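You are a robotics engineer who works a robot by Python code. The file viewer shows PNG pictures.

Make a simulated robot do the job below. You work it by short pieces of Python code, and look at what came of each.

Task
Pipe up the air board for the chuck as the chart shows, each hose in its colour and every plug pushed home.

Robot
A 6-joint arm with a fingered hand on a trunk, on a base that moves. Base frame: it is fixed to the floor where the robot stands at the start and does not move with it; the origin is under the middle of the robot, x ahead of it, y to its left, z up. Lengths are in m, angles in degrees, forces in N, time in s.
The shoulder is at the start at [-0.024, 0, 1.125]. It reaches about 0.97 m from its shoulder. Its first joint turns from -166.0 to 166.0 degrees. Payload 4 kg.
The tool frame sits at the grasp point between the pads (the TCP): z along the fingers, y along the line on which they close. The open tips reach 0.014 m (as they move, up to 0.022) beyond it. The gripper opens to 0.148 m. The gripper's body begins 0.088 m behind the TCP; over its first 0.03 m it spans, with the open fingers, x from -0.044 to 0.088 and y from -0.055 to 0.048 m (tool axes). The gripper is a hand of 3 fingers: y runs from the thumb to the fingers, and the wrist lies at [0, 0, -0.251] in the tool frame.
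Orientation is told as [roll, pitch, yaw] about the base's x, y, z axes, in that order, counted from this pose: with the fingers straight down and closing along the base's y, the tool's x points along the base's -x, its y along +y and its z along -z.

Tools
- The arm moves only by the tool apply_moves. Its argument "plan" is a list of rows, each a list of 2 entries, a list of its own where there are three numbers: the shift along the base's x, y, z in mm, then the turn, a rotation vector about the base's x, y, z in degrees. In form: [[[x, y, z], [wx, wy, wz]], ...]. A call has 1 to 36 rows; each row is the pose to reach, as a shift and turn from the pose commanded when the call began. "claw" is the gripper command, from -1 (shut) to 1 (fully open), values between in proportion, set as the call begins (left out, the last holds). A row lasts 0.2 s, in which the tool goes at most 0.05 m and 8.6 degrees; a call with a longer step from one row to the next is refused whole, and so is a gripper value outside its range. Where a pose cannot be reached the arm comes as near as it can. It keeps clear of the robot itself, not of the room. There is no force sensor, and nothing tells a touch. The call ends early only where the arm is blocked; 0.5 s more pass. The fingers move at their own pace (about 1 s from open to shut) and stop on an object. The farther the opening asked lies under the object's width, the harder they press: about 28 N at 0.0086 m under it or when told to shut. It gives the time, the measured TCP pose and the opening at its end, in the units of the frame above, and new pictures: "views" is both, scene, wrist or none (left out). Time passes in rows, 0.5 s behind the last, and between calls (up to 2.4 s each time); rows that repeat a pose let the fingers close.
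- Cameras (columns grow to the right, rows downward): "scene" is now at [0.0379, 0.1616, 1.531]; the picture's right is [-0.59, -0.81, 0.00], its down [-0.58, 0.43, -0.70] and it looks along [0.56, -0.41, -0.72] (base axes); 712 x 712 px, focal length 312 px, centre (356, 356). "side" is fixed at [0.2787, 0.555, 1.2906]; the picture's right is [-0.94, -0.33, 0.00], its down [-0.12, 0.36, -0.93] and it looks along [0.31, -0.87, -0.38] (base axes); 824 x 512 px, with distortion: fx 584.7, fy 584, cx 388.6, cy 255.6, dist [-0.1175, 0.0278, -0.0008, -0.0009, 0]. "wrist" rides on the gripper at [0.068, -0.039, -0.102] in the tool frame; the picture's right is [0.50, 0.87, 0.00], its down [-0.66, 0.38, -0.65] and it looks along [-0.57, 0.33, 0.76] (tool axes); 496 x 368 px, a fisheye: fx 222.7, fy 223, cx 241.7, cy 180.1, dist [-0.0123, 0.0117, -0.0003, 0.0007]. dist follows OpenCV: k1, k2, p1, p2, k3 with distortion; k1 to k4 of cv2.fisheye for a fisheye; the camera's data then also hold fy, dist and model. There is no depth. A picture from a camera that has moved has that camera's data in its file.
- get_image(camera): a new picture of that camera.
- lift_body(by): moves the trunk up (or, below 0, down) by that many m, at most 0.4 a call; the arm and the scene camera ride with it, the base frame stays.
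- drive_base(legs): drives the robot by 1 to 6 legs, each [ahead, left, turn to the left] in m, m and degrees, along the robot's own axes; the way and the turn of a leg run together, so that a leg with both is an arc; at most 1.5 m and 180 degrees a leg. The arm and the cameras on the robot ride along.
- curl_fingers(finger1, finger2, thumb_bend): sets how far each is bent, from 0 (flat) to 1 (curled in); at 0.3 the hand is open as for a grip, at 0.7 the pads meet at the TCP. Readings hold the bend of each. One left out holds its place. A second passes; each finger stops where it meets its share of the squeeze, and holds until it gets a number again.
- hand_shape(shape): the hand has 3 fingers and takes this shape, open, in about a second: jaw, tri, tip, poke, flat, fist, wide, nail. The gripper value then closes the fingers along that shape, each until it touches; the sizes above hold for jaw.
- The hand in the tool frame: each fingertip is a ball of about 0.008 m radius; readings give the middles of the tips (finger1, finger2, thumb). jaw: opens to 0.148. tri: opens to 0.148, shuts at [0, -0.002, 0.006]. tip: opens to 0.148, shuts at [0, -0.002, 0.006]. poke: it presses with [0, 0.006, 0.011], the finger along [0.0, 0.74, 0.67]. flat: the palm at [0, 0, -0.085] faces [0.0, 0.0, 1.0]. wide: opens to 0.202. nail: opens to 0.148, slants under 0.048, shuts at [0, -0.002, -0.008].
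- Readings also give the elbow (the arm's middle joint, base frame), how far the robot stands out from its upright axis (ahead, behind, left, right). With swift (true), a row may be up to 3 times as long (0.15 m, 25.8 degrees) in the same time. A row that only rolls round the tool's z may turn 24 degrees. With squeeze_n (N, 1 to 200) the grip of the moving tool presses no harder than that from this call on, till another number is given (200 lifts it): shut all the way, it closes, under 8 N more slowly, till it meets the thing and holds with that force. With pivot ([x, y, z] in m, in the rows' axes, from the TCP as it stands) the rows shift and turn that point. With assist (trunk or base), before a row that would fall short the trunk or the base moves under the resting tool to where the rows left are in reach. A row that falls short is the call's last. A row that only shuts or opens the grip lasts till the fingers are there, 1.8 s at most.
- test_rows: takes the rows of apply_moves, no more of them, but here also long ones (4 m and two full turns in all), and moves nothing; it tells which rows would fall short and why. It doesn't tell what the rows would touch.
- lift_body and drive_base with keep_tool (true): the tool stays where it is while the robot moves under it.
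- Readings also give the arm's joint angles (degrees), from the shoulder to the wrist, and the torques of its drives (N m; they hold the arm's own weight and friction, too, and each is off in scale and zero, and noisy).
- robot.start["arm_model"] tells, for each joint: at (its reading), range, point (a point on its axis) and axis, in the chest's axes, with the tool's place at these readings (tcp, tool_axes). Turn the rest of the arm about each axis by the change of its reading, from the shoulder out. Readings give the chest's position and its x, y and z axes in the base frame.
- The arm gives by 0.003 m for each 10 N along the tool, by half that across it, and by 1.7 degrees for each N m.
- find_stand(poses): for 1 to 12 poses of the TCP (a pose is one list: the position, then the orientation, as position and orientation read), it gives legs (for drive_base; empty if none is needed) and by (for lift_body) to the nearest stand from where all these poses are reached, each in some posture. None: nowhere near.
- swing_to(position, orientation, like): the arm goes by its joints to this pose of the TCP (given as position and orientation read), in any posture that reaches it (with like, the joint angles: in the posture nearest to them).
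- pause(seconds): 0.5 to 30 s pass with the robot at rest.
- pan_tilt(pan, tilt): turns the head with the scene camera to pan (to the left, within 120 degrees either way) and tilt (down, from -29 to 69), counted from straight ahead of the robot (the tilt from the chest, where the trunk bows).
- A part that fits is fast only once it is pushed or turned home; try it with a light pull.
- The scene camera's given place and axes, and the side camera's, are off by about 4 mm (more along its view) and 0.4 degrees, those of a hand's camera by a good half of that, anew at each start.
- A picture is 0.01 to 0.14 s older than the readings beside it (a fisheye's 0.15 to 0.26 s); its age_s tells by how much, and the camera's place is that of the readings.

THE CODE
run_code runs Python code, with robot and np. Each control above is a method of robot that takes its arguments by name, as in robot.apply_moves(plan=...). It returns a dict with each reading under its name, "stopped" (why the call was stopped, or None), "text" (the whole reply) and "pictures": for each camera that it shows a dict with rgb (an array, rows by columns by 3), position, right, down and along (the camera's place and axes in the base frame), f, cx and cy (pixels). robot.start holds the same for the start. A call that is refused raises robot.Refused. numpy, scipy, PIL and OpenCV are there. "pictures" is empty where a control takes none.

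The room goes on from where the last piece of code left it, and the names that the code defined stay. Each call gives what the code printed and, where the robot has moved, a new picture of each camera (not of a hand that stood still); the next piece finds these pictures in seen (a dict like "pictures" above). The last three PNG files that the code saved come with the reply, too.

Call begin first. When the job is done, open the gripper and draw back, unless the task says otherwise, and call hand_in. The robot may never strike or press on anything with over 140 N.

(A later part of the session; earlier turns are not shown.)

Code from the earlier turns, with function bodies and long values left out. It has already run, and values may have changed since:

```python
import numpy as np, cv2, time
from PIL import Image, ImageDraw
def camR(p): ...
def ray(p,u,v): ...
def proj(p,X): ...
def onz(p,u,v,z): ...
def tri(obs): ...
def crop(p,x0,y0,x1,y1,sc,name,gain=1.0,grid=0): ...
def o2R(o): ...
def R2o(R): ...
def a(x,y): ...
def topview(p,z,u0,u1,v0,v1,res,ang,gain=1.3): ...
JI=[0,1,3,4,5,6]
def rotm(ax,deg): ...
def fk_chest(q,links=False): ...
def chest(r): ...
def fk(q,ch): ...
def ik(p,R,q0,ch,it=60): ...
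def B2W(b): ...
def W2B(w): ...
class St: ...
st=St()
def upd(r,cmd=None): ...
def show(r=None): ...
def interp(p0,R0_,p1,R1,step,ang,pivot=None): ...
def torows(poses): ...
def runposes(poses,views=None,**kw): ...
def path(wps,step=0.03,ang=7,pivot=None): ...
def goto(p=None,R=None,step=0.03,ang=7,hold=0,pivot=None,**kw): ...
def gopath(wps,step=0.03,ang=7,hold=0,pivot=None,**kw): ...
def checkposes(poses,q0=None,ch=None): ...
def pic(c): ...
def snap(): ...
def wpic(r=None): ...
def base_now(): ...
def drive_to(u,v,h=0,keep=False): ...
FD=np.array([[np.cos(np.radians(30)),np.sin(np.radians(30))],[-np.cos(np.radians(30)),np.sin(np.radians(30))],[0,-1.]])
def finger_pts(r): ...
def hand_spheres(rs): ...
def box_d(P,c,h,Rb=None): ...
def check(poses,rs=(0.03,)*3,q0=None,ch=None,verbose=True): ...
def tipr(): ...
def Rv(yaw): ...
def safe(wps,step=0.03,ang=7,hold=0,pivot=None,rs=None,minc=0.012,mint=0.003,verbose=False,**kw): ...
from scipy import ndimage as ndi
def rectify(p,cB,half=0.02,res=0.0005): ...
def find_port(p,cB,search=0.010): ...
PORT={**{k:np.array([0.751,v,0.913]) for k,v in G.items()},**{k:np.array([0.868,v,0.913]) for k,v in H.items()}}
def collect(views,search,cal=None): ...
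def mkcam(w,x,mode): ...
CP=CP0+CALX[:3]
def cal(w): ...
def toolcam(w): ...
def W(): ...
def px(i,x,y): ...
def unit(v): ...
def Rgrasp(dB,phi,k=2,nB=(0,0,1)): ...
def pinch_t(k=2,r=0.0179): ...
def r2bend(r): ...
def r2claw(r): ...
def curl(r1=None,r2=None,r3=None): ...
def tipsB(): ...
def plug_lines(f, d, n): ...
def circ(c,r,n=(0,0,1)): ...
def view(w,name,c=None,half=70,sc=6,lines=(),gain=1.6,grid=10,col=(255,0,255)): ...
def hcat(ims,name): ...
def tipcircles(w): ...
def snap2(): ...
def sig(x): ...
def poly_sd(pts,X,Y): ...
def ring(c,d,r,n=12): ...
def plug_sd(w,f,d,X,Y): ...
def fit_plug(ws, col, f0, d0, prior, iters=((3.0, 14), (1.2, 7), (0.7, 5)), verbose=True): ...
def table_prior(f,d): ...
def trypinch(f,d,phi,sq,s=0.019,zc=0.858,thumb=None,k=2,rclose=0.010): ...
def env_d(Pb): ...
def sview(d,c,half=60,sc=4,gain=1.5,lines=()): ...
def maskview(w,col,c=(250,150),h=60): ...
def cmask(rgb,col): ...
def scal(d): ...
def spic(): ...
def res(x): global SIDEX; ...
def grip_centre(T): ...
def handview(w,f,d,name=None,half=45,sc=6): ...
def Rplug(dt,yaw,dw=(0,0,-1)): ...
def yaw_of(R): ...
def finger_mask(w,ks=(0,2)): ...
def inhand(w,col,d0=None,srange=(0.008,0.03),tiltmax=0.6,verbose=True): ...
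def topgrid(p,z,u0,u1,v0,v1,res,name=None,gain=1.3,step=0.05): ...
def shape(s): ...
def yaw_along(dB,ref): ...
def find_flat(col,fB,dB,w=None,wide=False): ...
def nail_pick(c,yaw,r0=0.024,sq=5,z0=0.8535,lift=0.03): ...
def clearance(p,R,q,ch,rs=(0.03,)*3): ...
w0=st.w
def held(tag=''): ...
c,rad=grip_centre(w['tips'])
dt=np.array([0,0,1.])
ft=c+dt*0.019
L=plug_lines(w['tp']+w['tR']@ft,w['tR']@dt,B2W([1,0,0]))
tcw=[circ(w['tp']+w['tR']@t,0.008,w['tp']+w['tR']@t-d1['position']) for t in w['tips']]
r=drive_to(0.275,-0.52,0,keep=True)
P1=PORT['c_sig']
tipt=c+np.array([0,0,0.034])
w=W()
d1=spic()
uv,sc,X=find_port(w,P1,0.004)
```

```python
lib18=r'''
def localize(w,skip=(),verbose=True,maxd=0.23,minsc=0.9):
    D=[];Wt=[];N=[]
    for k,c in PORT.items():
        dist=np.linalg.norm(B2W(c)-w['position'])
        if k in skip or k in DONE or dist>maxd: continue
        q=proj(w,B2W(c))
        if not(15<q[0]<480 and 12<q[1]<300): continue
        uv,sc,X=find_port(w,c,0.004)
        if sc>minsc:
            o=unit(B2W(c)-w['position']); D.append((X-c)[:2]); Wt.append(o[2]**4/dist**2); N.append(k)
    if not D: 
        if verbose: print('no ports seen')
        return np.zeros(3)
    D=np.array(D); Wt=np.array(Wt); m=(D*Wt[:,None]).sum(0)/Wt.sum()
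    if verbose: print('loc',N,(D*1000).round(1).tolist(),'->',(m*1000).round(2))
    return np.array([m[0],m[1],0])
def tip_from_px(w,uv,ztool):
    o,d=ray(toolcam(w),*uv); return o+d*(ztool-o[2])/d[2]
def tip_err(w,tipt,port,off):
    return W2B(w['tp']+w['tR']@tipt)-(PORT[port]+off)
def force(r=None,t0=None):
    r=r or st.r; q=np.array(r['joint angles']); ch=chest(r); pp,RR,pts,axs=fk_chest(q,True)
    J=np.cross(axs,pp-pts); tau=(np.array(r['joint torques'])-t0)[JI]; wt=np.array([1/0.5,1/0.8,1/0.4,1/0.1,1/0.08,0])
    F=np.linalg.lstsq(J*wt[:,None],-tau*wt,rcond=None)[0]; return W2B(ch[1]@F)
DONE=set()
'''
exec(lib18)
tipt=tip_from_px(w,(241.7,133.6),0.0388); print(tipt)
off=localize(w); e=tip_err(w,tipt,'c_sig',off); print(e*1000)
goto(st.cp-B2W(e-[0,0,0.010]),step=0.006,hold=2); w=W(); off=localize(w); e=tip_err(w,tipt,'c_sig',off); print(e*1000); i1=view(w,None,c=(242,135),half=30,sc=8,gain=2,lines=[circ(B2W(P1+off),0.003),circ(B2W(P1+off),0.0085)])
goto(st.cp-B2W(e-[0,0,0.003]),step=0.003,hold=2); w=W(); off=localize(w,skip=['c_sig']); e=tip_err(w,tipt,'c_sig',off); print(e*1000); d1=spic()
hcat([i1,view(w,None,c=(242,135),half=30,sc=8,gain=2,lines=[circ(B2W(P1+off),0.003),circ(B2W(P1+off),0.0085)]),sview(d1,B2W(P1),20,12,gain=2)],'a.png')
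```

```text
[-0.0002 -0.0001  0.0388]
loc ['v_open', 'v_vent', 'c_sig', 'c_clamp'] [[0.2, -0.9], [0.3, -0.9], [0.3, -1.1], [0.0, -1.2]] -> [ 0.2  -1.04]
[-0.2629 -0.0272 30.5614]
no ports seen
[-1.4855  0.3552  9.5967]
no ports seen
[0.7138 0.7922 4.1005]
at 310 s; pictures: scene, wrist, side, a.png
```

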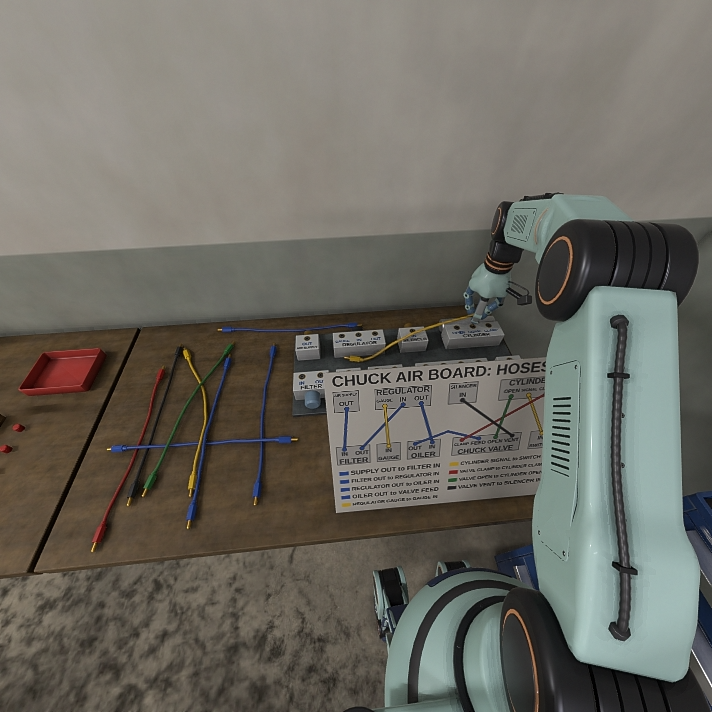

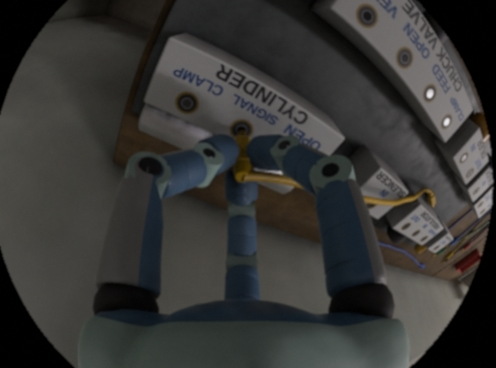

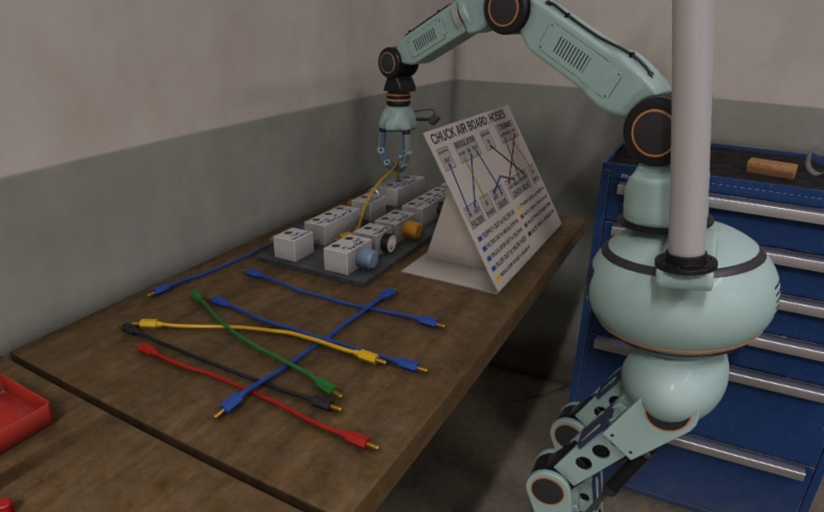

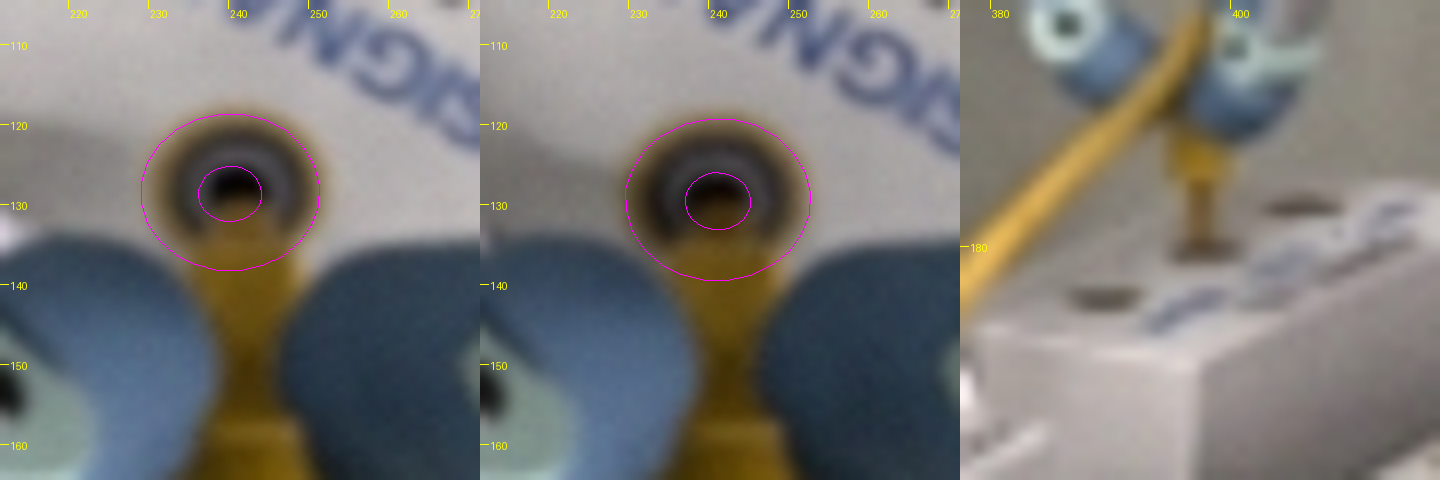

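```python
off=localize(w,skip=['c_sig'],minsc=0.75); e=tip_err(w,tipt,'c_sig',off); print(e*1000)
goto(st.cp-B2W([e[0],e[1],0.001]),hold=1); t0=np.array(st.r['joint torques']); print(t0)
def step_report():
    e=W2B(st.p+st.R@tipt)-(P1+off); c,rad=grip_centre(st.r['fingertips'])
    print('tip',(e*1000).round(1),'lag',(W2B(st.p-st.cp)*1000).round(1),'F',force(t0=t0).round(1),'dtau',(np.array(st.r['joint torques'])-t0)[JI].round(2),'c',(c*1000).round(1))
ims=[]
for i in range(6):
    goto(st.cp-[0,0,0.002],hold=0); step_report()
    if force(t0=t0)[2]>8: break
w=W(); d1=spic()
hcat([view(w,None,c=(242,145),half=40,sc=6,gain=2,lines=[circ(B2W(P1+off),0.003),circ(B2W(P1+off),0.0085)]),sview(d1,B2W(P1),20,12,gain=2)],'a.png')
```

```text
loc ['v_open', 'v_vent', 'c_clamp'] [[-0.6, -0.1], [0.2, 0.3], [-0.4, -0.5]] -> [-0.2  -0.12]
[0.9105 0.9157 4.1005]
[  1.31 -23.02  -0.15  -7.58  -0.11   0.07   0.04]
tip [-0.5  1.1 -0.2] lag [-1.6  1.5 -0. ] F [-0.  -0.1  0.3] dtau [-0.08  0.51 -0.08  0.02  0.01  0.01] c [-0.2 -0.9  4.8]
tip [ 1.1 -1.  -1.8] lag [ 0.1 -0.6  0.4] F [-1.2  0.5  1.2] dtau [ 0.16  0.82 -0.2  -0.03 -0.32  0.  ] c [-0.2 -0.9  4.8]
tip [-0.3 -0.5 -3.8] lag [-1.3 -0.1  0.4] F [-0.7  0.4  3. ] dtau [-0.03  1.6   0.79 -0.05 -0.21 -0.01] c [-0.2 -0.9  4.8]
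tip [-0.3 -0.5 -3.2] lag [-1.4 -0.1  3. ] F [-0.3  0.2  5.4] dtau [-0.17  3.43  1.59 -0.03 -0.09 -0.02] c [-0.2 -0.9  4.8]
tip [ 0.4  0.  -5.8] lag [-0.7  0.4  2.4] F [-0.3  0.3  4.3] dtau [ 0.05  2.72  1.25 -0.04 -0.1  -0.01] c [-0.2 -0.9  4.8]
tip [-0.6 -1.4 -6.9] lag [-1.7 -1.   3.3] F [0.9 0.  4.6] dtau [-0.11  3.92  1.41 -0.08  0.24  0.06] c [-0.2 -0.9  4.8]
at 314 s; pictures: scene, wrist, side, a.png
```

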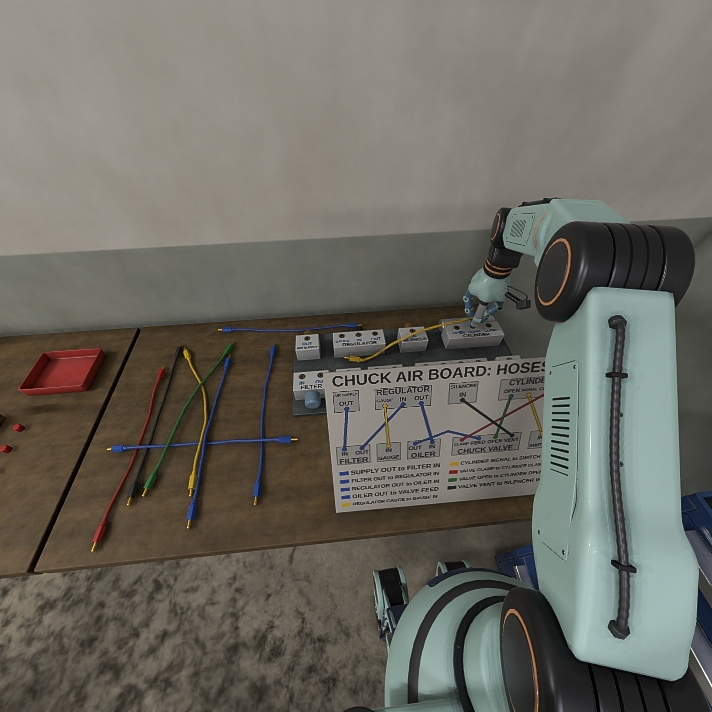

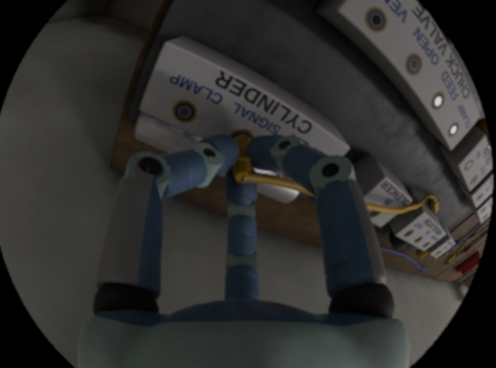

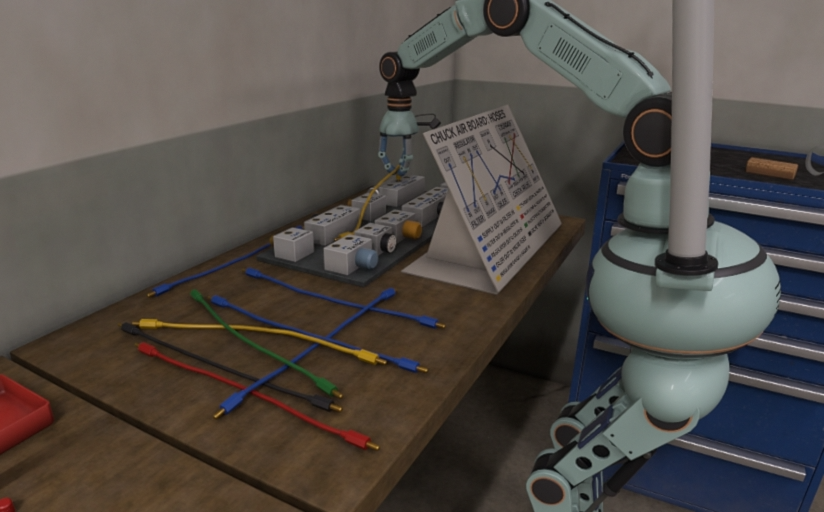

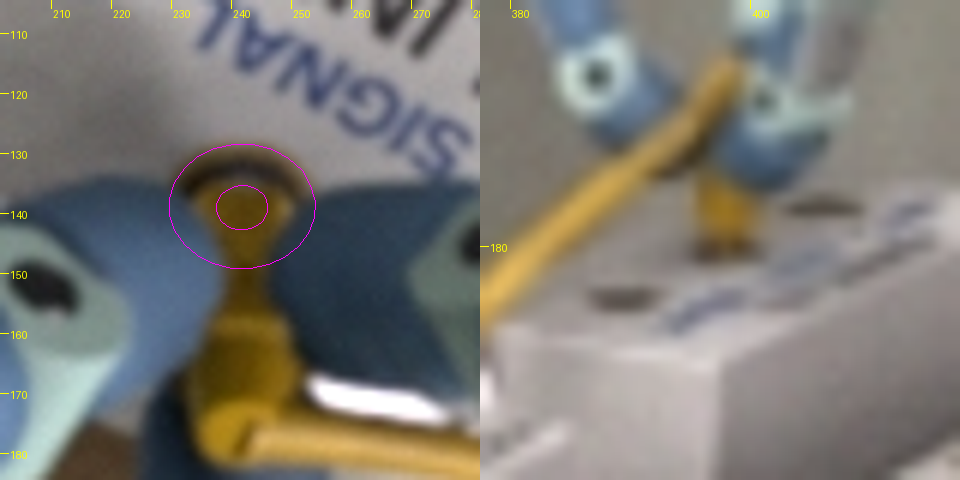

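```python
for i in range(10):
    goto(st.cp-[0,0,0.0015],hold=0); step_report()
    if force(t0=t0)[2]>14: break
w=W(); d1=spic(); print(tip_err(w,tipt,'c_sig',off))
Lh=plug_lines(B2W(P1+off),np.array([0,0,-1.]),w['tR']@[0.866,-0.5,0])
hcat([view(w,None,c=(242,155),half=40,sc=8,gain=2,lines=Lh),sview(d1,B2W(P1),20,12,gain=2)],'a.png')
```

```text
tip [ 0.9  0.  -8. ] lag [-0.2  0.4  3.7] F [-0.2  0.2  7. ] dtau [-0.21  5.17  1.8  -0.04 -0.04  0.04] c [-0.2  0.3  4.9]
tip [ 0.7 -0.  -8.3] lag [-0.4  0.3  4.9] F [-0.3  0.2  8.7] dtau [-0.09  5.1   2.94 -0.01 -0.09  0.01] c [-0.2  0.3  4.9]
tip [ 0.3 -1.  -8.7] lag [-0.8 -0.5  6. ] F [-0.2  0.1 10.4] dtau [-0.13  6.85  3.17  0.01 -0.05  0.  ] c [-0.2  0.3  4.9]
tip [-0.1 -2.  -9.6] lag [-1.3 -1.5  6.6] F [-0.1  1.  11.6] dtau [ 0.52  8.15  3.32 -0.18 -0.06 -0.02] c [-0.2  0.3  4.9]
tip [ -0.4  -1.4 -12.4] lag [-1.5 -1.   5.3] F [-1.5  0.9 10.9] dtau [ 0.    6.83  2.8  -0.11 -0.42  0.  ] c [-0.2  0.3  4.9]
tip [  0.6   0.1 -13.2] lag [-0.5  0.5  6. ] F [-0.8  0.7 10.8] dtau [-0.04  6.75  3.16 -0.11 -0.24  0.01] c [-0.2  0.3  4.9]
tip [  0.7   0.2 -13.6] lag [-0.4  0.6  7.1] F [-1.   0.4 13.2] dtau [-0.08  8.49  3.78 -0.01 -0.25 -0.02] c [-0.2  0.3  4.9]
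tip [  0.6   0.2 -13.7] lag [-0.6  0.7  8.5] F [-1.1  0.5 15.4] dtau [-0.38  9.4   4.66 -0.05 -0.29  0.01] c [-0.2  0.3  4.9]
[ 0.0009 -0.0007 -0.0139]
at 318 s; pictures: scene, wrist, side, a.png
```

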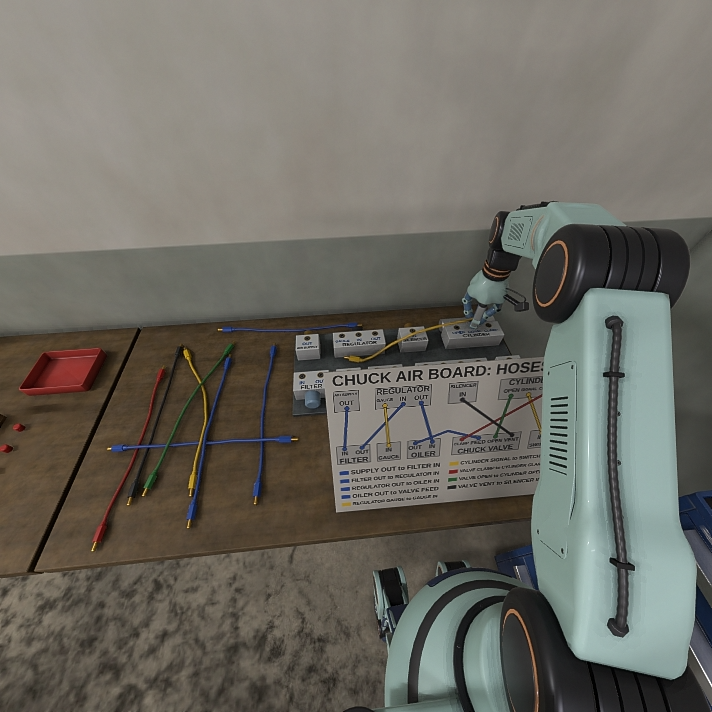

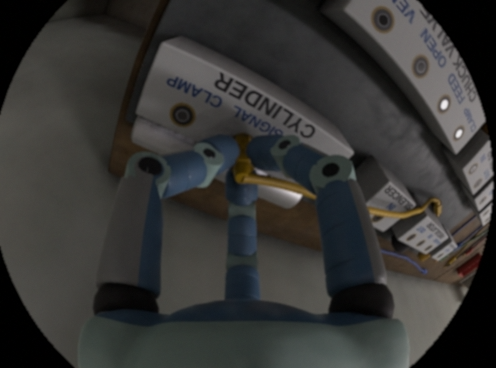

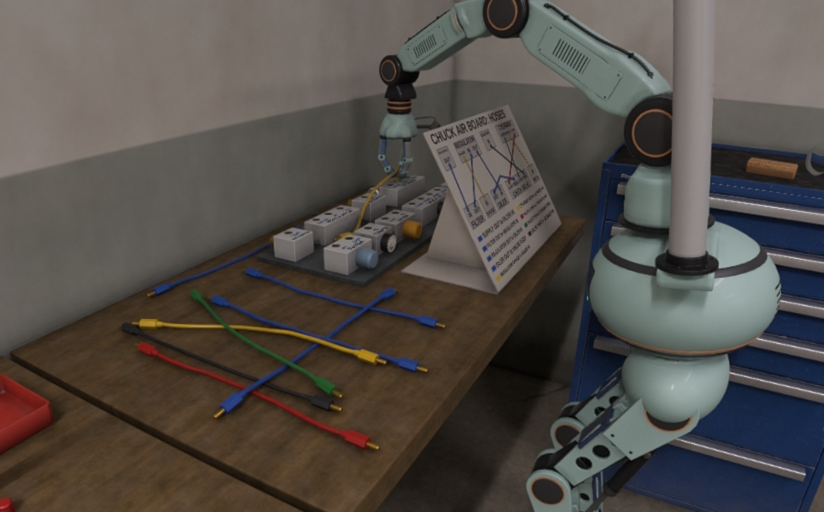

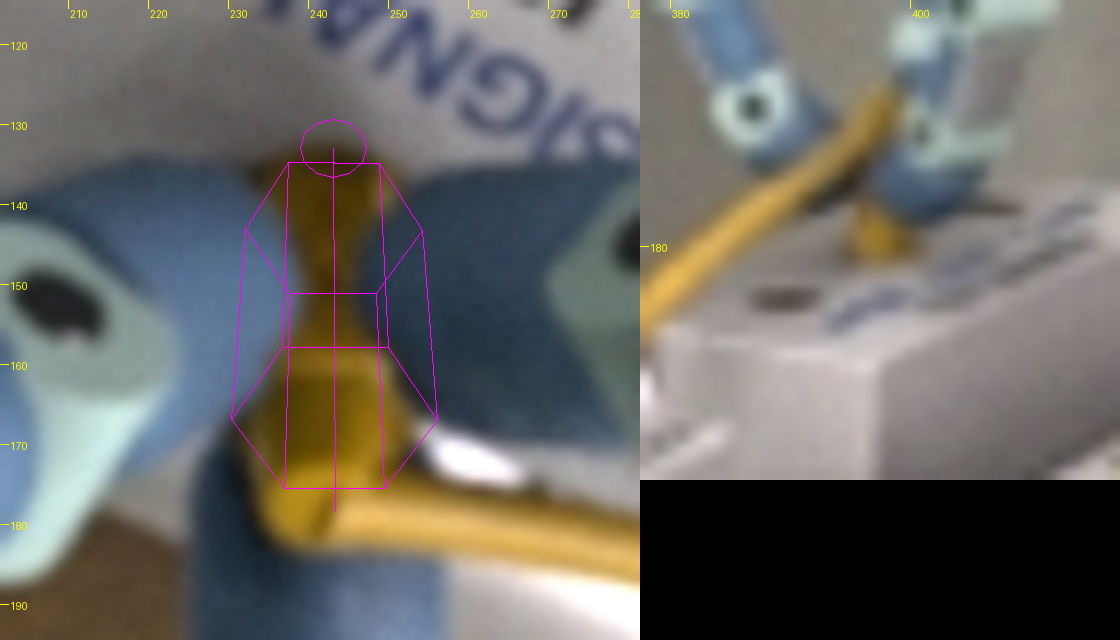

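```python
for i in range(2):
    goto(st.cp-[0,0,0.0015],hold=0); step_report()
goto(st.cp+[0,0,0.011],step=0.004); step_report()
for i in range(3):
    goto(st.cp+[0,0,0.0015]); step_report()
    if force(t0=t0)[2]<-5: break
goto(st.cp-[0,0,0.008],step=0.004); step_report()
goto(st.cp+[0,0,0.0035],step=0.004); step_report()
goto(claw=r2claw(0.022),hold=2); goto(st.cp+[0,0,0.012],step=0.006,hold=1); w=W(); d1=spic(); off=localize(w,skip=['c_sig'],minsc=0.75)
Lh=plug_lines(B2W(P1+off),np.array([0,0,-1.]),w['tR']@[0.866,-0.5,0])
hcat([view(w,None,c=(242,145),half=40,sc=8,gain=2,lines=Lh),sview(d1,B2W(P1),20,12,gain=2)],'a.png')
```

```text
tip [  0.3   0.7 -13.9] lag [-0.9  1.2  9.8] F [-1.5  0.6 17.8] dtau [-0.33 11.07  5.21 -0.03 -0.38  0.  ] c [-0.2  0.3  4.9]
tip [  0.3   0.4 -14.1] lag [-1.   0.9 11.1] F [-1.6  1.8 21.3] dtau [ 0.75 13.76  5.94 -0.24 -0.47 -0.02] c [-0.2  0.3  4.9]
tip [  1.5   0.  -13.5] lag [0.4 0.5 0.7] F [0.5 0.6 0.6] dtau [ 0.06  0.23  0.4  -0.21  0.06  0.06] c [-0.2  0.3  4.9]
tip [  1.4  -0.1 -13.4] lag [ 0.3  0.4 -0.7] F [ 0.7  1.9 -2.4] dtau [ 1.41 -1.57 -0.66 -0.43  0.03 -0.01] c [-0.2  0.3  4.9]
tip [  0.3  -0.7 -12.9] lag [-0.7 -0.3 -1.7] F [-0.   1.3 -7.6] dtau [ 0.27 -4.9  -2.61 -0.36 -0.09  0.04] c [-0.2  0.3  4.9]
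tip [  1.6  -0.2 -14.1] lag [0.4 0.2 5.1] F [-3.7  1.2  8.6] dtau [-0.3   5.31  1.02 -0.06 -0.97  0.01] c [-0.2  0.3  4.9]
tip [  1.5  -0.2 -13.7] lag [0.5 0.2 2. ] F [-2.9  0.9  0.7] dtau [-0.18  0.57 -1.27 -0.03 -0.75  0.02] c [-0.2  0.3  4.9]
loc ['v_open', 'v_vent', 'c_clamp'] [[0.0, -0.4], [0.4, -0.2], [-0.7, -0.0]] -> [-0.21 -0.15]
at 324 s; pictures: scene, wrist, side, a.png
```

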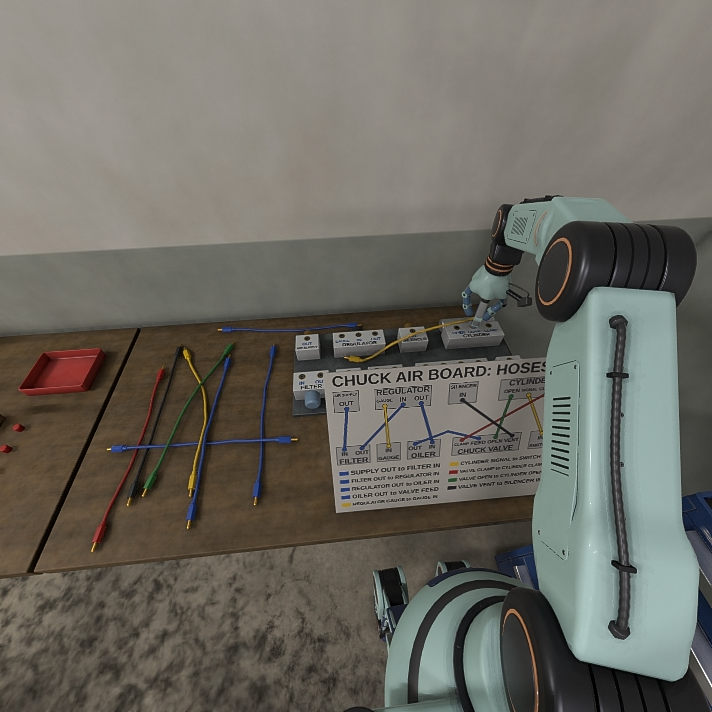

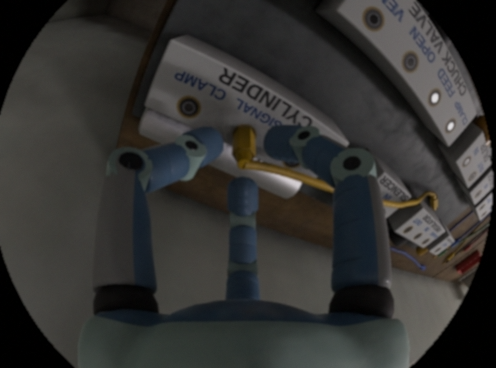

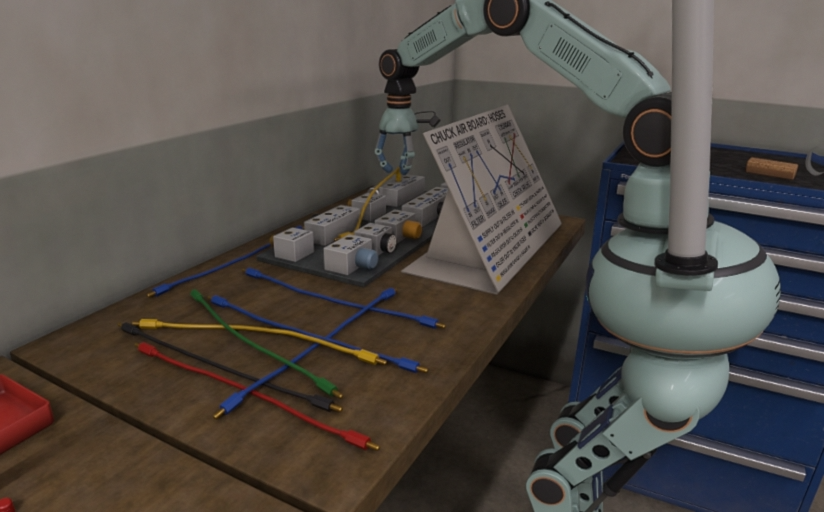

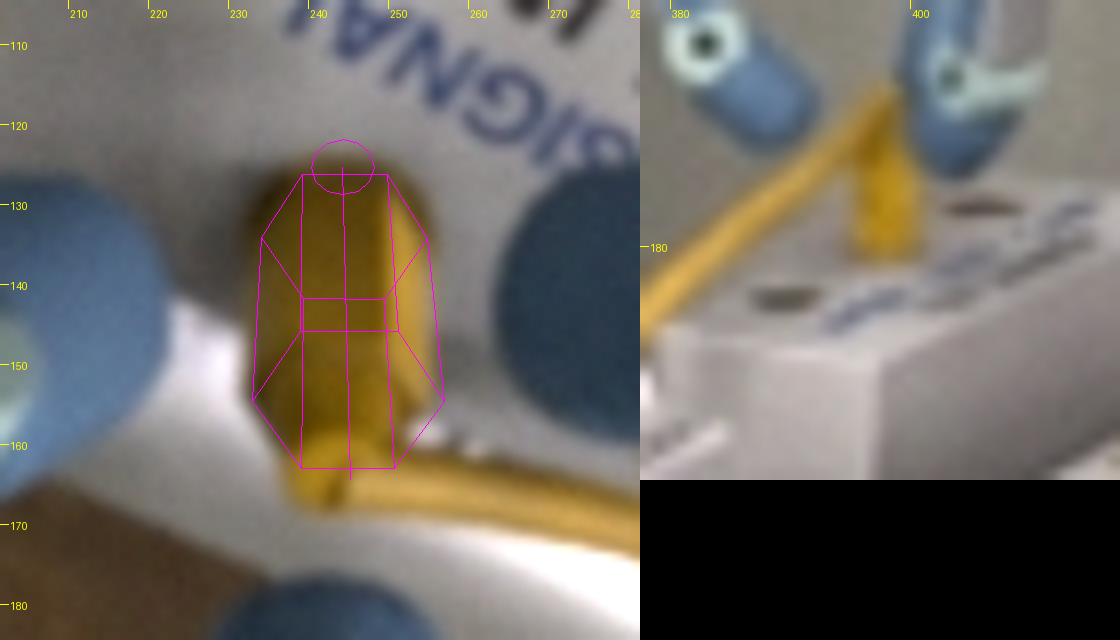

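```python
DONE.add('c_sig')
goto(st.cp-[0,0,0.012],step=0.006,hold=1)
for sq in (1,2,4):
    goto(claw=-1,squeeze_n=sq,hold=5); c,rad=grip_centre(st.r['fingertips']); print(sq,st.r['fingertips'],st.r['opening'],rad,st.r['clock'])
    if sq in(1,2):
        t0=np.array(st.r['joint torques']); goto(st.cp+[0,0,0.004],step=0.002); print(' pull',force(t0=t0),W2B(st.p-st.cp),st.r['opening']); goto(st.cp-[0,0,0.004],step=0.002); print(' push',force(t0=t0),st.r['opening'])
    goto(claw=r2claw(0.02),hold=1)
goto(st.cp+[0,0,0.06],step=0.01,claw=r2claw(0.024))
safe([(B2W([0.85,-0.60,1.0]),Rv(0))],hold=1); wa=W()
safe([(B2W([0.83,-0.56,1.0]),Rv(-120))],hold=1); wb=W()
safe([(B2W([0.82,-0.42,1.0]),Rv(-60))],hold=1); wc=W()
hcat([Image.fromarray(np.clip(w['rgb']*1.5,0,255).astype(np.uint8)) for w in (wa,wb,wc)],'a.png')
```

```text
1 [[0.012, 0.0075, 0.0058], [-0.0107, 0.0065, 0.0055], [-0.0001, -0.0145, 0.0058]] 0.0104 0.013671625534458677 327.6
 pull [-0.1416 -0.7449 -2.0791] [-0.0004 -0.0014 -0.0002] 0.0104
 push [-0.7684 -0.6476  2.7022] 0.0109
2 [[0.0117, 0.0071, 0.006], [-0.0106, 0.007, 0.0069], [0.0005, -0.0127, 0.0054]] 0.0103 0.01298236744533677 332.5
 pull [ 0.1483 -0.0866 -3.1465] [-0.0006  0.0001 -0.    ] 0.0103
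 push [-0.3908  0.2562  3.7501] 0.0107
4 [[0.0111, 0.0057, 0.0056], [-0.0108, 0.0053, 0.0054], [0.0004, -0.0128, 0.006]] 0.009 0.012433260146105176 337.5
at 349 s; pictures: scene, wrist, side, a.png
```

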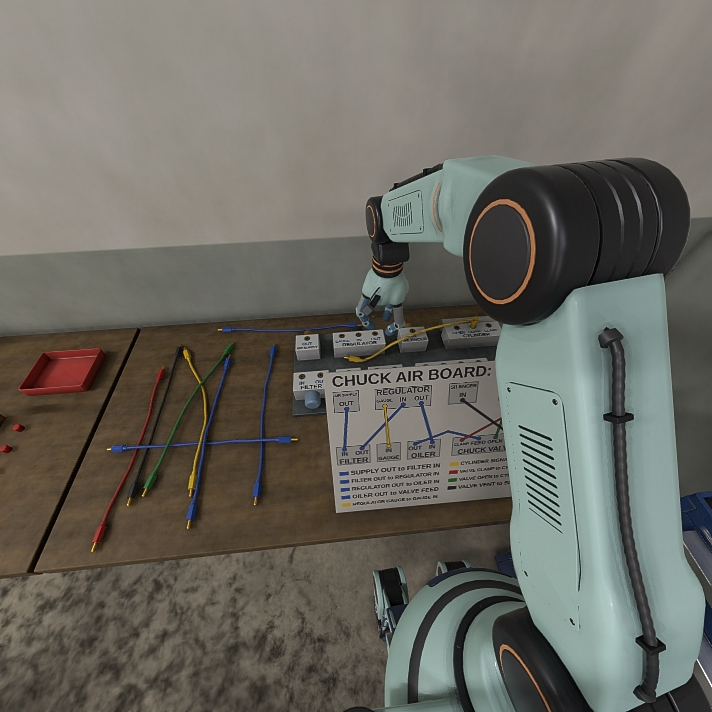

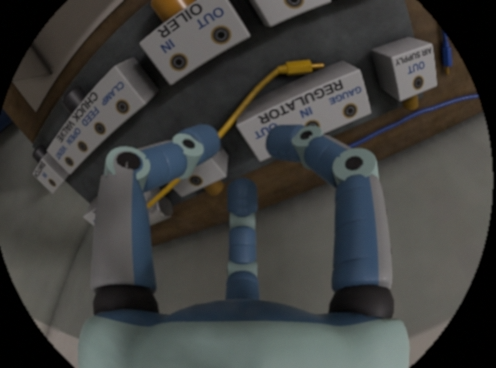

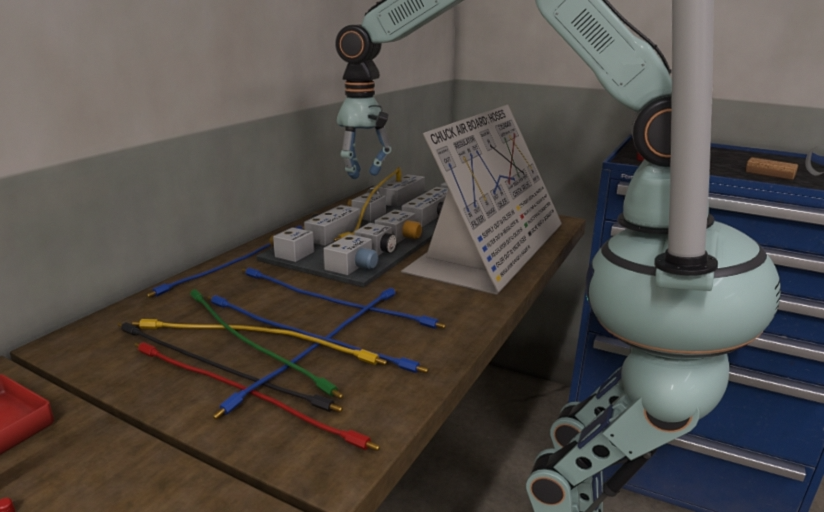

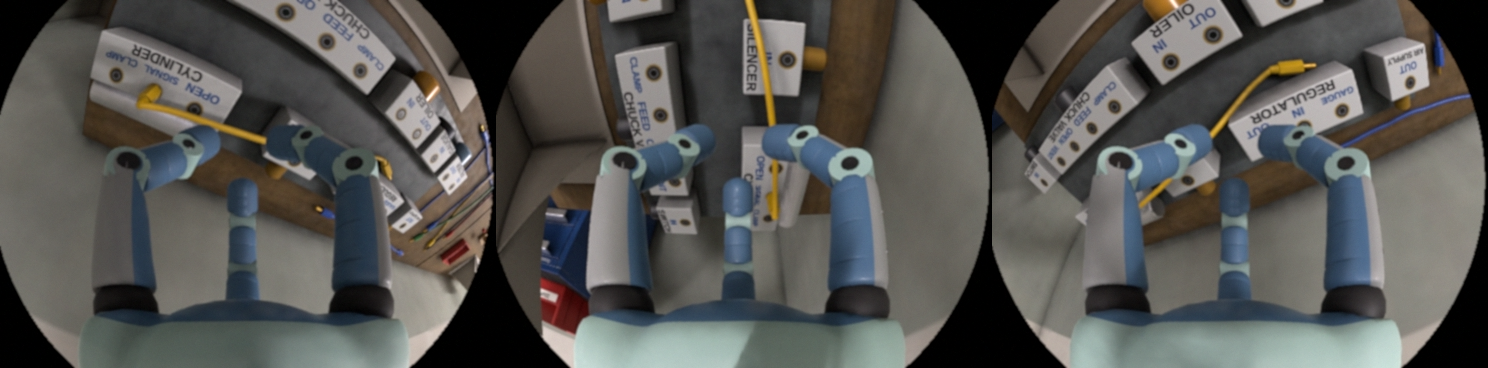

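```python
lib19=r'''
def hand_mask(w):
    m=np.zeros(w['rgb'].shape[:2],np.uint8); tc=toolcam(w)
    for k in range(3):
        t=w['tips'][k]; r=np.hypot(*t[:2])*np.sign(t[:2]@FD[k]); f=finger_pts(r); P=np.array([[*(FD[k]*a_),b_] for a_,b_ in f]); P[3]=t; P[2,2]+=0.5*(t[2]-0.006)
        for a_,b_ in zip(P[:-1],P[1:]):
            for s_ in np.linspace(0,1,10):
                x=a_+(b_-a_)*s_; q=proj(tc,x); cv2.circle(m,(int(round(q[0])),int(round(q[1]))),int(222*0.0125/np.linalg.norm(x-CP)),1,-1)
    m[300:,70:420]=1
    Y,X=np.mgrid[:m.shape[0],:m.shape[1]]; m[np.hypot(X-242,Y-180)>240]=1
    return m>0
def hose_maps(ws,col):
    out=[]
    for w in ws:
        m,br=cmask(w['rgb'],col); b=(m>0.5).astype(np.uint8)
        occ=hand_mask(w) if w.get('model')=='fisheye' else np.zeros(b.shape,bool)
        if w.get('model')=='fisheye' and col in('blue','black'): b[finger_mask(w,(0,1,2))]=0
        din=ndi.distance_transform_edt(b); dout=ndi.distance_transform_edt(1-b)
        out.append((w,ndi.gaussian_filter(dout-din,0.7),occ))
    return out
def hose_cost(maps,P,cap=0.007):
    P=np.atleast_2d(P); tot=np.zeros(len(P)); nv=np.zeros(len(P))
    for w,sd,occ in maps:
        q=proj(w,P); H,Wd=sd.shape; ok=(q[:,0]>1)&(q[:,0]<Wd-2)&(q[:,1]>1)&(q[:,1]<H-2); qq=np.clip(q,0,[Wd-1,H-1])
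        ok&=~occ[qq[:,1].astype(int),qq[:,0].astype(int)]
        mm=np.linalg.norm(P-w['position'],axis=1)/w['f']
        dpx=ndi.map_coordinates(sd,[qq[:,1],qq[:,0]],order=1); dist=np.maximum(dpx*mm+0.0035,0)
        wt=1.0 if w.get('model')=='fisheye' else 0.25
        tot+=np.where(ok,wt*np.minimum(dist,cap)**2,wt*0.002**2); nv+=ok*wt
    return tot*1e6,nv
def trace(ws,col,p0,d0,L=0.32,step=0.01,beam=120,spread0=70,kb=0.015):
    maps=hose_maps(ws,col); B=[(0.,[np.array(p0,float)],unit(d0))]
    for i in range(int(round(L/step))):
        angs=[(0,0)]+[(a,t) for a in ((4,9,16,26) if i else np.linspace(5,spread0,10)) for t in np.arange(0,360,45 if i else 15)]
        A=np.radians(np.array(angs,float)); cand=[]
        for c,pts,d in B:
            a=unit(np.cross(d,[0.13,0.21,0.97]) if abs(d[2])<0.8 else np.cross(d,[0.97,0.21,0.13])); b=np.cross(d,a)
            D=np.cos(A[:,:1])*d+np.sin(A[:,:1])*(np.cos(A[:,1:])*a+np.sin(A[:,1:])*b); cand.append((c,pts,D))
        Pn=np.vstack([pts[-1]+D*step for c,pts,D in cand]); cs,nv=hose_cost(maps,Pn)
        ed=env_d(W2B(Pn)); cs+=(np.minimum(ed['table']-0.002,0)*1000)**2
        cs+=np.concatenate([c+(kb*np.degrees(A[:,0])**2 if i else 0*A[:,0]) for c,pts,D in cand])
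        o=np.argsort(cs); B=[]; used=set(); n=len(angs)
        for j in o:
            key=tuple(np.round(Pn[j]/0.0012).astype(int))
            if key in used: continue
            used.add(key); c,pts,D=cand[j//n]; B.append((cs[j],pts+[Pn[j]],D[j%n]))
            if len(B)>=beam: break
    P=np.array(B[0][1]); cs,nv=hose_cost(maps,P); return P,cs,nv
def full(w,lines=(),gain=1.5,sc=1):
    im=crop(w,0,0,w['rgb'].shape[1],w['rgb'].shape[0],sc,None,gain); dr=ImageDraw.Draw(im)
    for l in lines:
        q=(proj(w,l)+.5)*sc; dr.line([tuple(a) for a in q],fill=(255,0,255),width=1)
    return im
'''
exec(lib19)
t=time.time(); HP,cs,nv=trace([wa,wb,wc,spic()],'yellow',B2W(P1+[0,0,0.037]),B2W([0,1,-0.1]),L=0.36); print(time.time()-t)
print(np.c_[np.arange(len(HP)),W2B(HP),cs,nv][::2])
hcat([full(w,[HP]) for w in (wa,wb,wc)],'a.png')
```

```text
2.3989973068237305
[[ 0.      0.8731 -0.6801  0.9433 25.3991  2.25  ]
 [ 2.      0.8693 -0.6617  0.9367  6.2924  2.25  ]
 [ 4.      0.8685 -0.642   0.933   9.4906  2.25  ]
 [ 6.      0.8677 -0.6223  0.9303 10.3377  2.25  ]
 [ 8.      0.8665 -0.6024  0.9281 10.6777  1.25  ]
 [10.      0.8635 -0.5827  0.9267  8.6184  1.25  ]
 [12.      0.8594 -0.5632  0.9259  9.0029  1.25  ]
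 [14.      0.8554 -0.5436  0.9245  8.9316  1.25  ]
 [16.      0.8522 -0.5241  0.9219  9.1661  1.25  ]
 [18.      0.848  -0.5048  0.9189  9.972   1.25  ]
 [20.      0.8436 -0.4859  0.914   9.5192  1.25  ]
 [22.      0.839  -0.4675  0.9077  8.9007  1.25  ]
 [24.      0.8354 -0.4495  0.8997  8.3539  1.25  ]
 [26.      0.831  -0.4354  0.8862 10.3517  1.25  ]
 [28.      0.8341 -0.4287  0.8678 11.4097  1.25  ]
 [30.      0.8419 -0.4352  0.8509 21.1647  1.25  ]
 [32.      0.8502 -0.452   0.8456 20.25    1.25  ]
 [34.      0.8498 -0.4714  0.8497 59.9181  2.25  ]
 [36.      0.8475 -0.4912  0.8493 20.782   1.25  ]]
at 349 s; pictures: a.png
```

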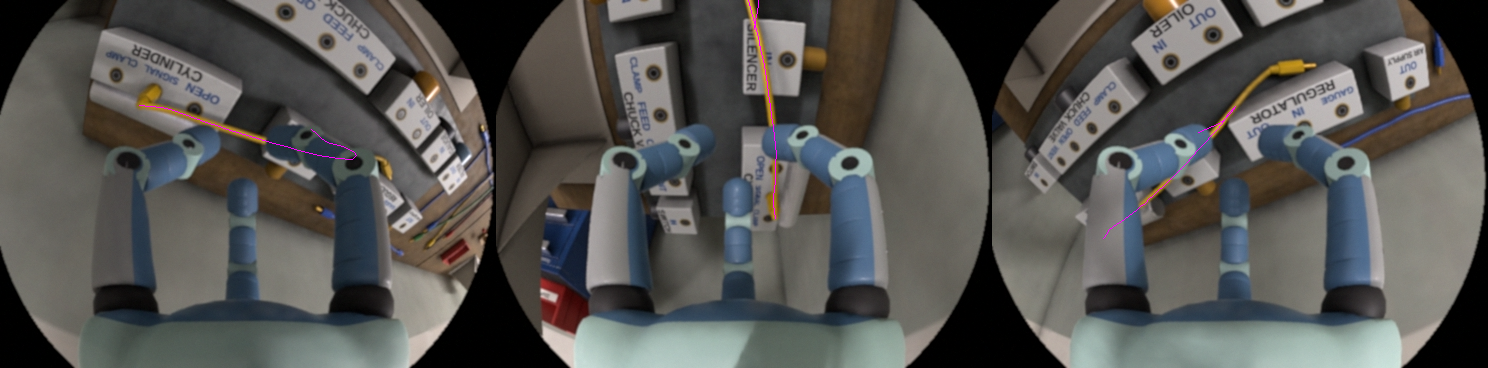

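```python
HP,cs,nv=trace([wa,wb,wc],'yellow',B2W(P1+[0,0,0.037]),B2W([0,1,-0.1]),L=0.32); print(np.c_[np.arange(len(HP)),W2B(HP),cs,nv][::3])
i=12; hd=unit(HP[i+2]-HP[i-2]); R=Rgrasp(W2B(hd),45,2); p=HP[i]-R@[0,0,0.006]
print(W2B(HP[i]),W2B(hd))
wps=[(B2W([0.84,-0.50,1.03]),Rv(-170)),(p+[0,0,0.04],R)]
safe(wps,claw=r2claw(0.021),hold=1,verbose=True,rs=(0.021,)*3)
check(path([(p,R)]),rs=(0.021,)*3); w=W(); full(w,[HP],sc=2).save('a.png')
```

```text
[[ 0.      0.8731 -0.6801  0.9433 13.1491  2.    ]
 [ 3.      0.8683 -0.6515  0.9364  5.2409  2.    ]
 [ 6.      0.8672 -0.622   0.9312  5.6632  2.    ]
 [ 9.      0.8661 -0.5926  0.9253  8.1192  1.    ]
 [12.      0.8611 -0.5639  0.9185  8.7849  1.    ]
 [15.      0.8554 -0.5367  0.9073  8.851   1.    ]
 [18.      0.8507 -0.5091  0.8965  8.1997  1.    ]
 [21.      0.845  -0.4813  0.8867  8.0925  1.    ]
 [24.      0.8404 -0.4531  0.8779  8.0023  1.    ]
 [27.      0.8328 -0.4254  0.869   9.6762  1.    ]
 [30.      0.8212 -0.398   0.8666 53.4645  2.    ]]
[ 0.8611 -0.5639  0.9185] [-0.209   0.9238 -0.3207]
ikerr 0.0001 dq 8 marg 37 {'chart': 0.111, 'table': 0.087, 'blocks': 0.04, 'wall': 0.121, 'mast': 0.115, 'dome': 0.465} qend [14. 48.  0. 60. 26. 78. 54.]
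ikerr 0.0000 dq 2 marg 39 {'chart': 0.094, 'table': 0.047, 'blocks': -0.0, 'wall': 0.121, 'mast': 0.115, 'dome': 0.492} qend [14. 51.  0. 61. 26. 75. 52.]
at 354 s; pictures: scene, wrist, side, a.png
```

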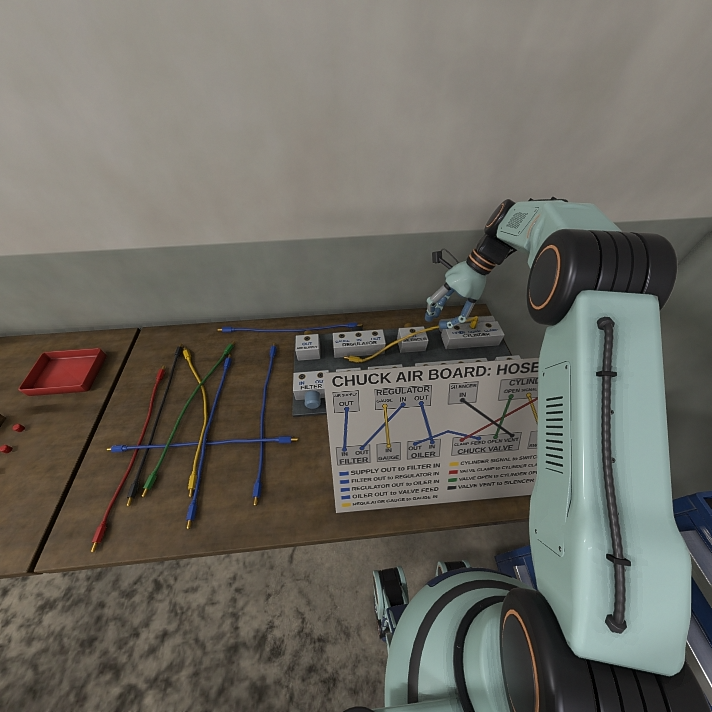

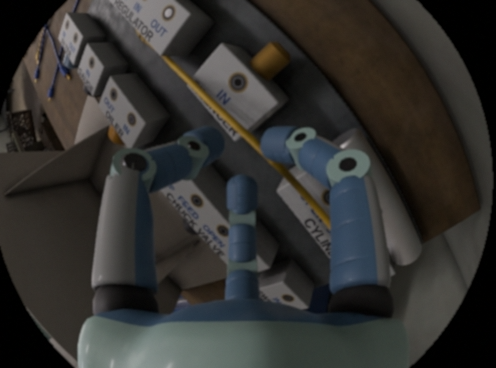

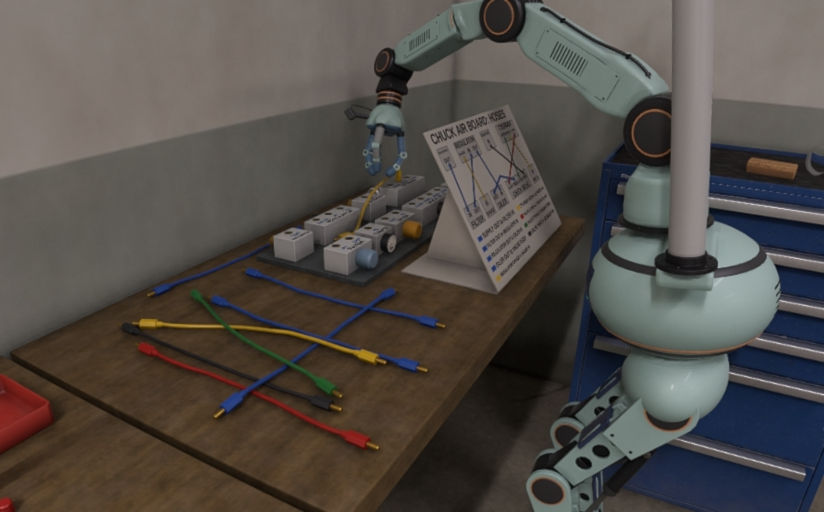

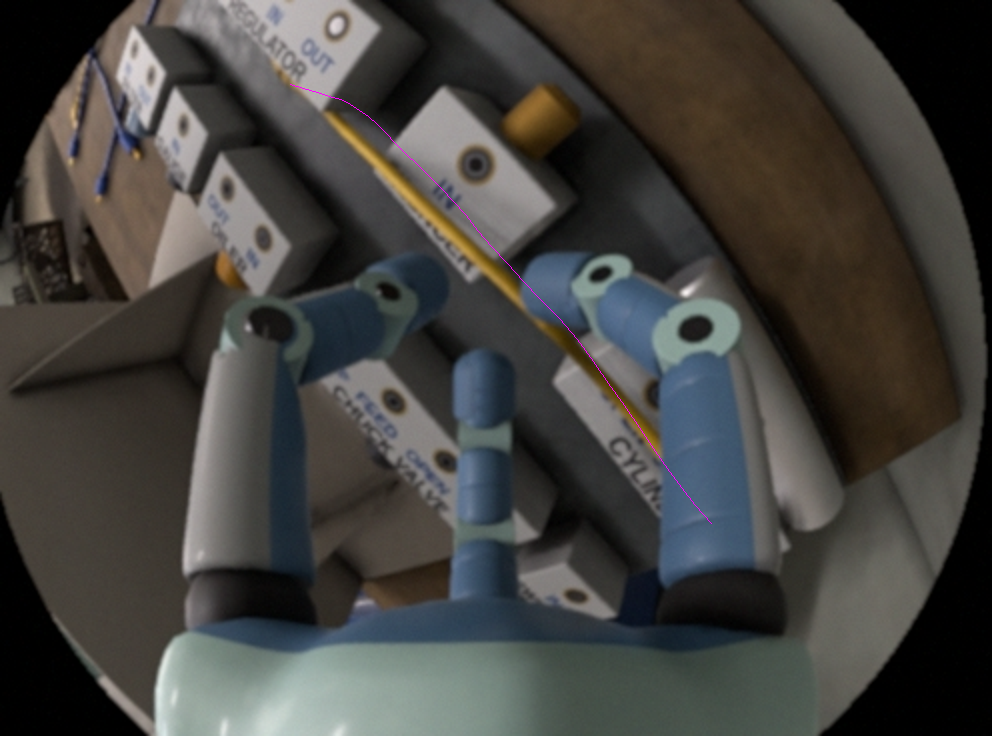

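```python
wd=w
HP,cs,nv=trace([wa,wb,wc,wd],'yellow',B2W(P1+[0,0,0.037]),B2W([0,1,-0.1]),L=0.30); print(np.c_[np.arange(len(HP)),W2B(HP),cs,nv][::3])
i=12; hd=unit(HP[i+2]-HP[i-2]); R=Rgrasp(W2B(hd),50,2); p=HP[i]-R@[0,0,0.006]; print(W2B(HP[i]),W2B(hd))
safe([(p+[0,0,0.025],R),(p,R)],step=0.008,hold=1,verbose=True,rs=(0.021,)*3,mint=-0.002); w0=W(); print(tipsB())
goto(claw=-1,squeeze_n=1,hold=4); w=W(); print(st.r['fingertips'],st.r['opening'])
hcat([view(x,None,c=(242,160),half=70,sc=4,lines=[HP]) for x in (w0,w)],'a.png')
```

```text
[[ 0.      0.8731 -0.6801  0.9433 17.1491  2.    ]
 [ 3.      0.8697 -0.6518  0.9342  9.086   2.    ]
 [ 6.      0.8683 -0.6225  0.928   9.7417  2.    ]
 [ 9.      0.8679 -0.593   0.9232 12.3905  1.    ]
 [12.      0.8604 -0.564   0.924  12.9714  1.    ]
 [15.      0.8542 -0.5348  0.9233 10.1004  2.    ]
 [18.      0.8481 -0.5062  0.9169 10.585   2.    ]
 [21.      0.8419 -0.4782  0.9079  9.4648  2.    ]
 [24.      0.8354 -0.45    0.9004 10.6054  2.    ]
 [27.      0.8319 -0.4307  0.8787 57.7661  2.    ]
 [30.      0.8369 -0.4265  0.8495 57.1766  2.    ]]
[ 0.8604 -0.564   0.924 ] [-0.2663  0.9631  0.0386]
ikerr 0.0001 dq 9 marg 11 {'chart': -0.02, 'table': 0.049, 'blocks': 0.001, 'wall': 0.107, 'mast': 0.115, 'dome': 0.491} qend [ 20.  70.   0.  33.  43. 103.  50.]
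{'chart': np.float64(-0.0203), 'table': np.float64(0.0487), 'blocks': np.float64(0.0014), 'wall': np.float64(0.1074), 'mast': np.float64(0.1152), 'dome': np.float64(0.4915), 'ik': np.float64(0.0001), 'dq': np.float64(8.6225), 'marg': np.float64(11.0872), 'qend': array([ 20.1839,  70.4831,   0.    ,  33.3197,  43.3716, 102.7902,  50.2498])}
Traceback (most recent call last):
  File "code59", line 4, in <module>
    safe([(p+[0,0,0.025],R),(p,R)],step=0.008,hold=1,verbose=True,rs=(0.021,)*3,mint=-0.002); w0=W(); print(tipsB())
    ~~~~^^^^^^^^^^^^^^^^^^^^^^^^^^^^^^^^^^^^^^^^^^^^^^^^^^^^^^^^^^^^^^^^^^^^^^^^^^^^^^^^^^^^
Exception: unsafe
at 354 s; pictures: none, as the robot has not moved
```

```python
r=robot.lift_body(by=0.04,keep_tool=True); upd(r); print(W2B(r['chest position']),r['chest axes'],r['trunk travel left (down, up)'],r['stands out'])
r=drive_to(0.295,-0.53,0,keep=True); show()
hd=B2W(unit([-0.17,0.98,-0.08]))
for phi in (40,45,50):
    R=Rgrasp(W2B(hd),phi,2); p=HP[12]-R@[0,0,0.006]; check(path([(p+[0,0,0.025],R),(p,R)]),rs=(0.021,)*3)
```

```text
[ 0.2383 -0.5117  1.1702] [[0.982, -0.1756, -0.0701], [0.176, 0.9844, 0.0], [0.069, -0.0123, 0.9975]] [-0.315, 0.002] [0.686, 0.26, 0.341, 0.26]
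base (array([ 0.2915, -0.5272]), 0.0) None chest [ 0.2578 -0.53    1.1691] [0.665, 0.26, 0.341, 0.26]
t 356.6 B [ 0.8635 -0.5683  0.965 ] ori [-26.5, -0.2, -177.0] open 0.0251 bend [0.63, 0.63, 0.63] q [13.6, 48.4, 0.0, 74.9, 26.4, 68.0, 49.9] stop None
ikerr 0.0000 dq 4 marg 43 {'chart': 0.116, 'table': 0.051, 'blocks': 0.004, 'wall': 0.118, 'mast': 0.115, 'dome': 0.425} qend [17. 55.  0. 73. 34. 71. 45.]
ikerr 0.0000 dq 4 marg 38 {'chart': 0.105, 'table': 0.05, 'blocks': 0.003, 'wall': 0.116, 'mast': 0.115, 'dome': 0.425} qend [18. 57.  0. 70. 38. 75. 43.]
ikerr 0.0000 dq 5 marg 34 {'chart': 0.093, 'table': 0.05, 'blocks': 0.002, 'wall': 0.114, 'mast': 0.115, 'dome': 0.424} qend [19. 60.  0. 67. 40. 80. 42.]
at 357 s; pictures: scene, wrist, side
```

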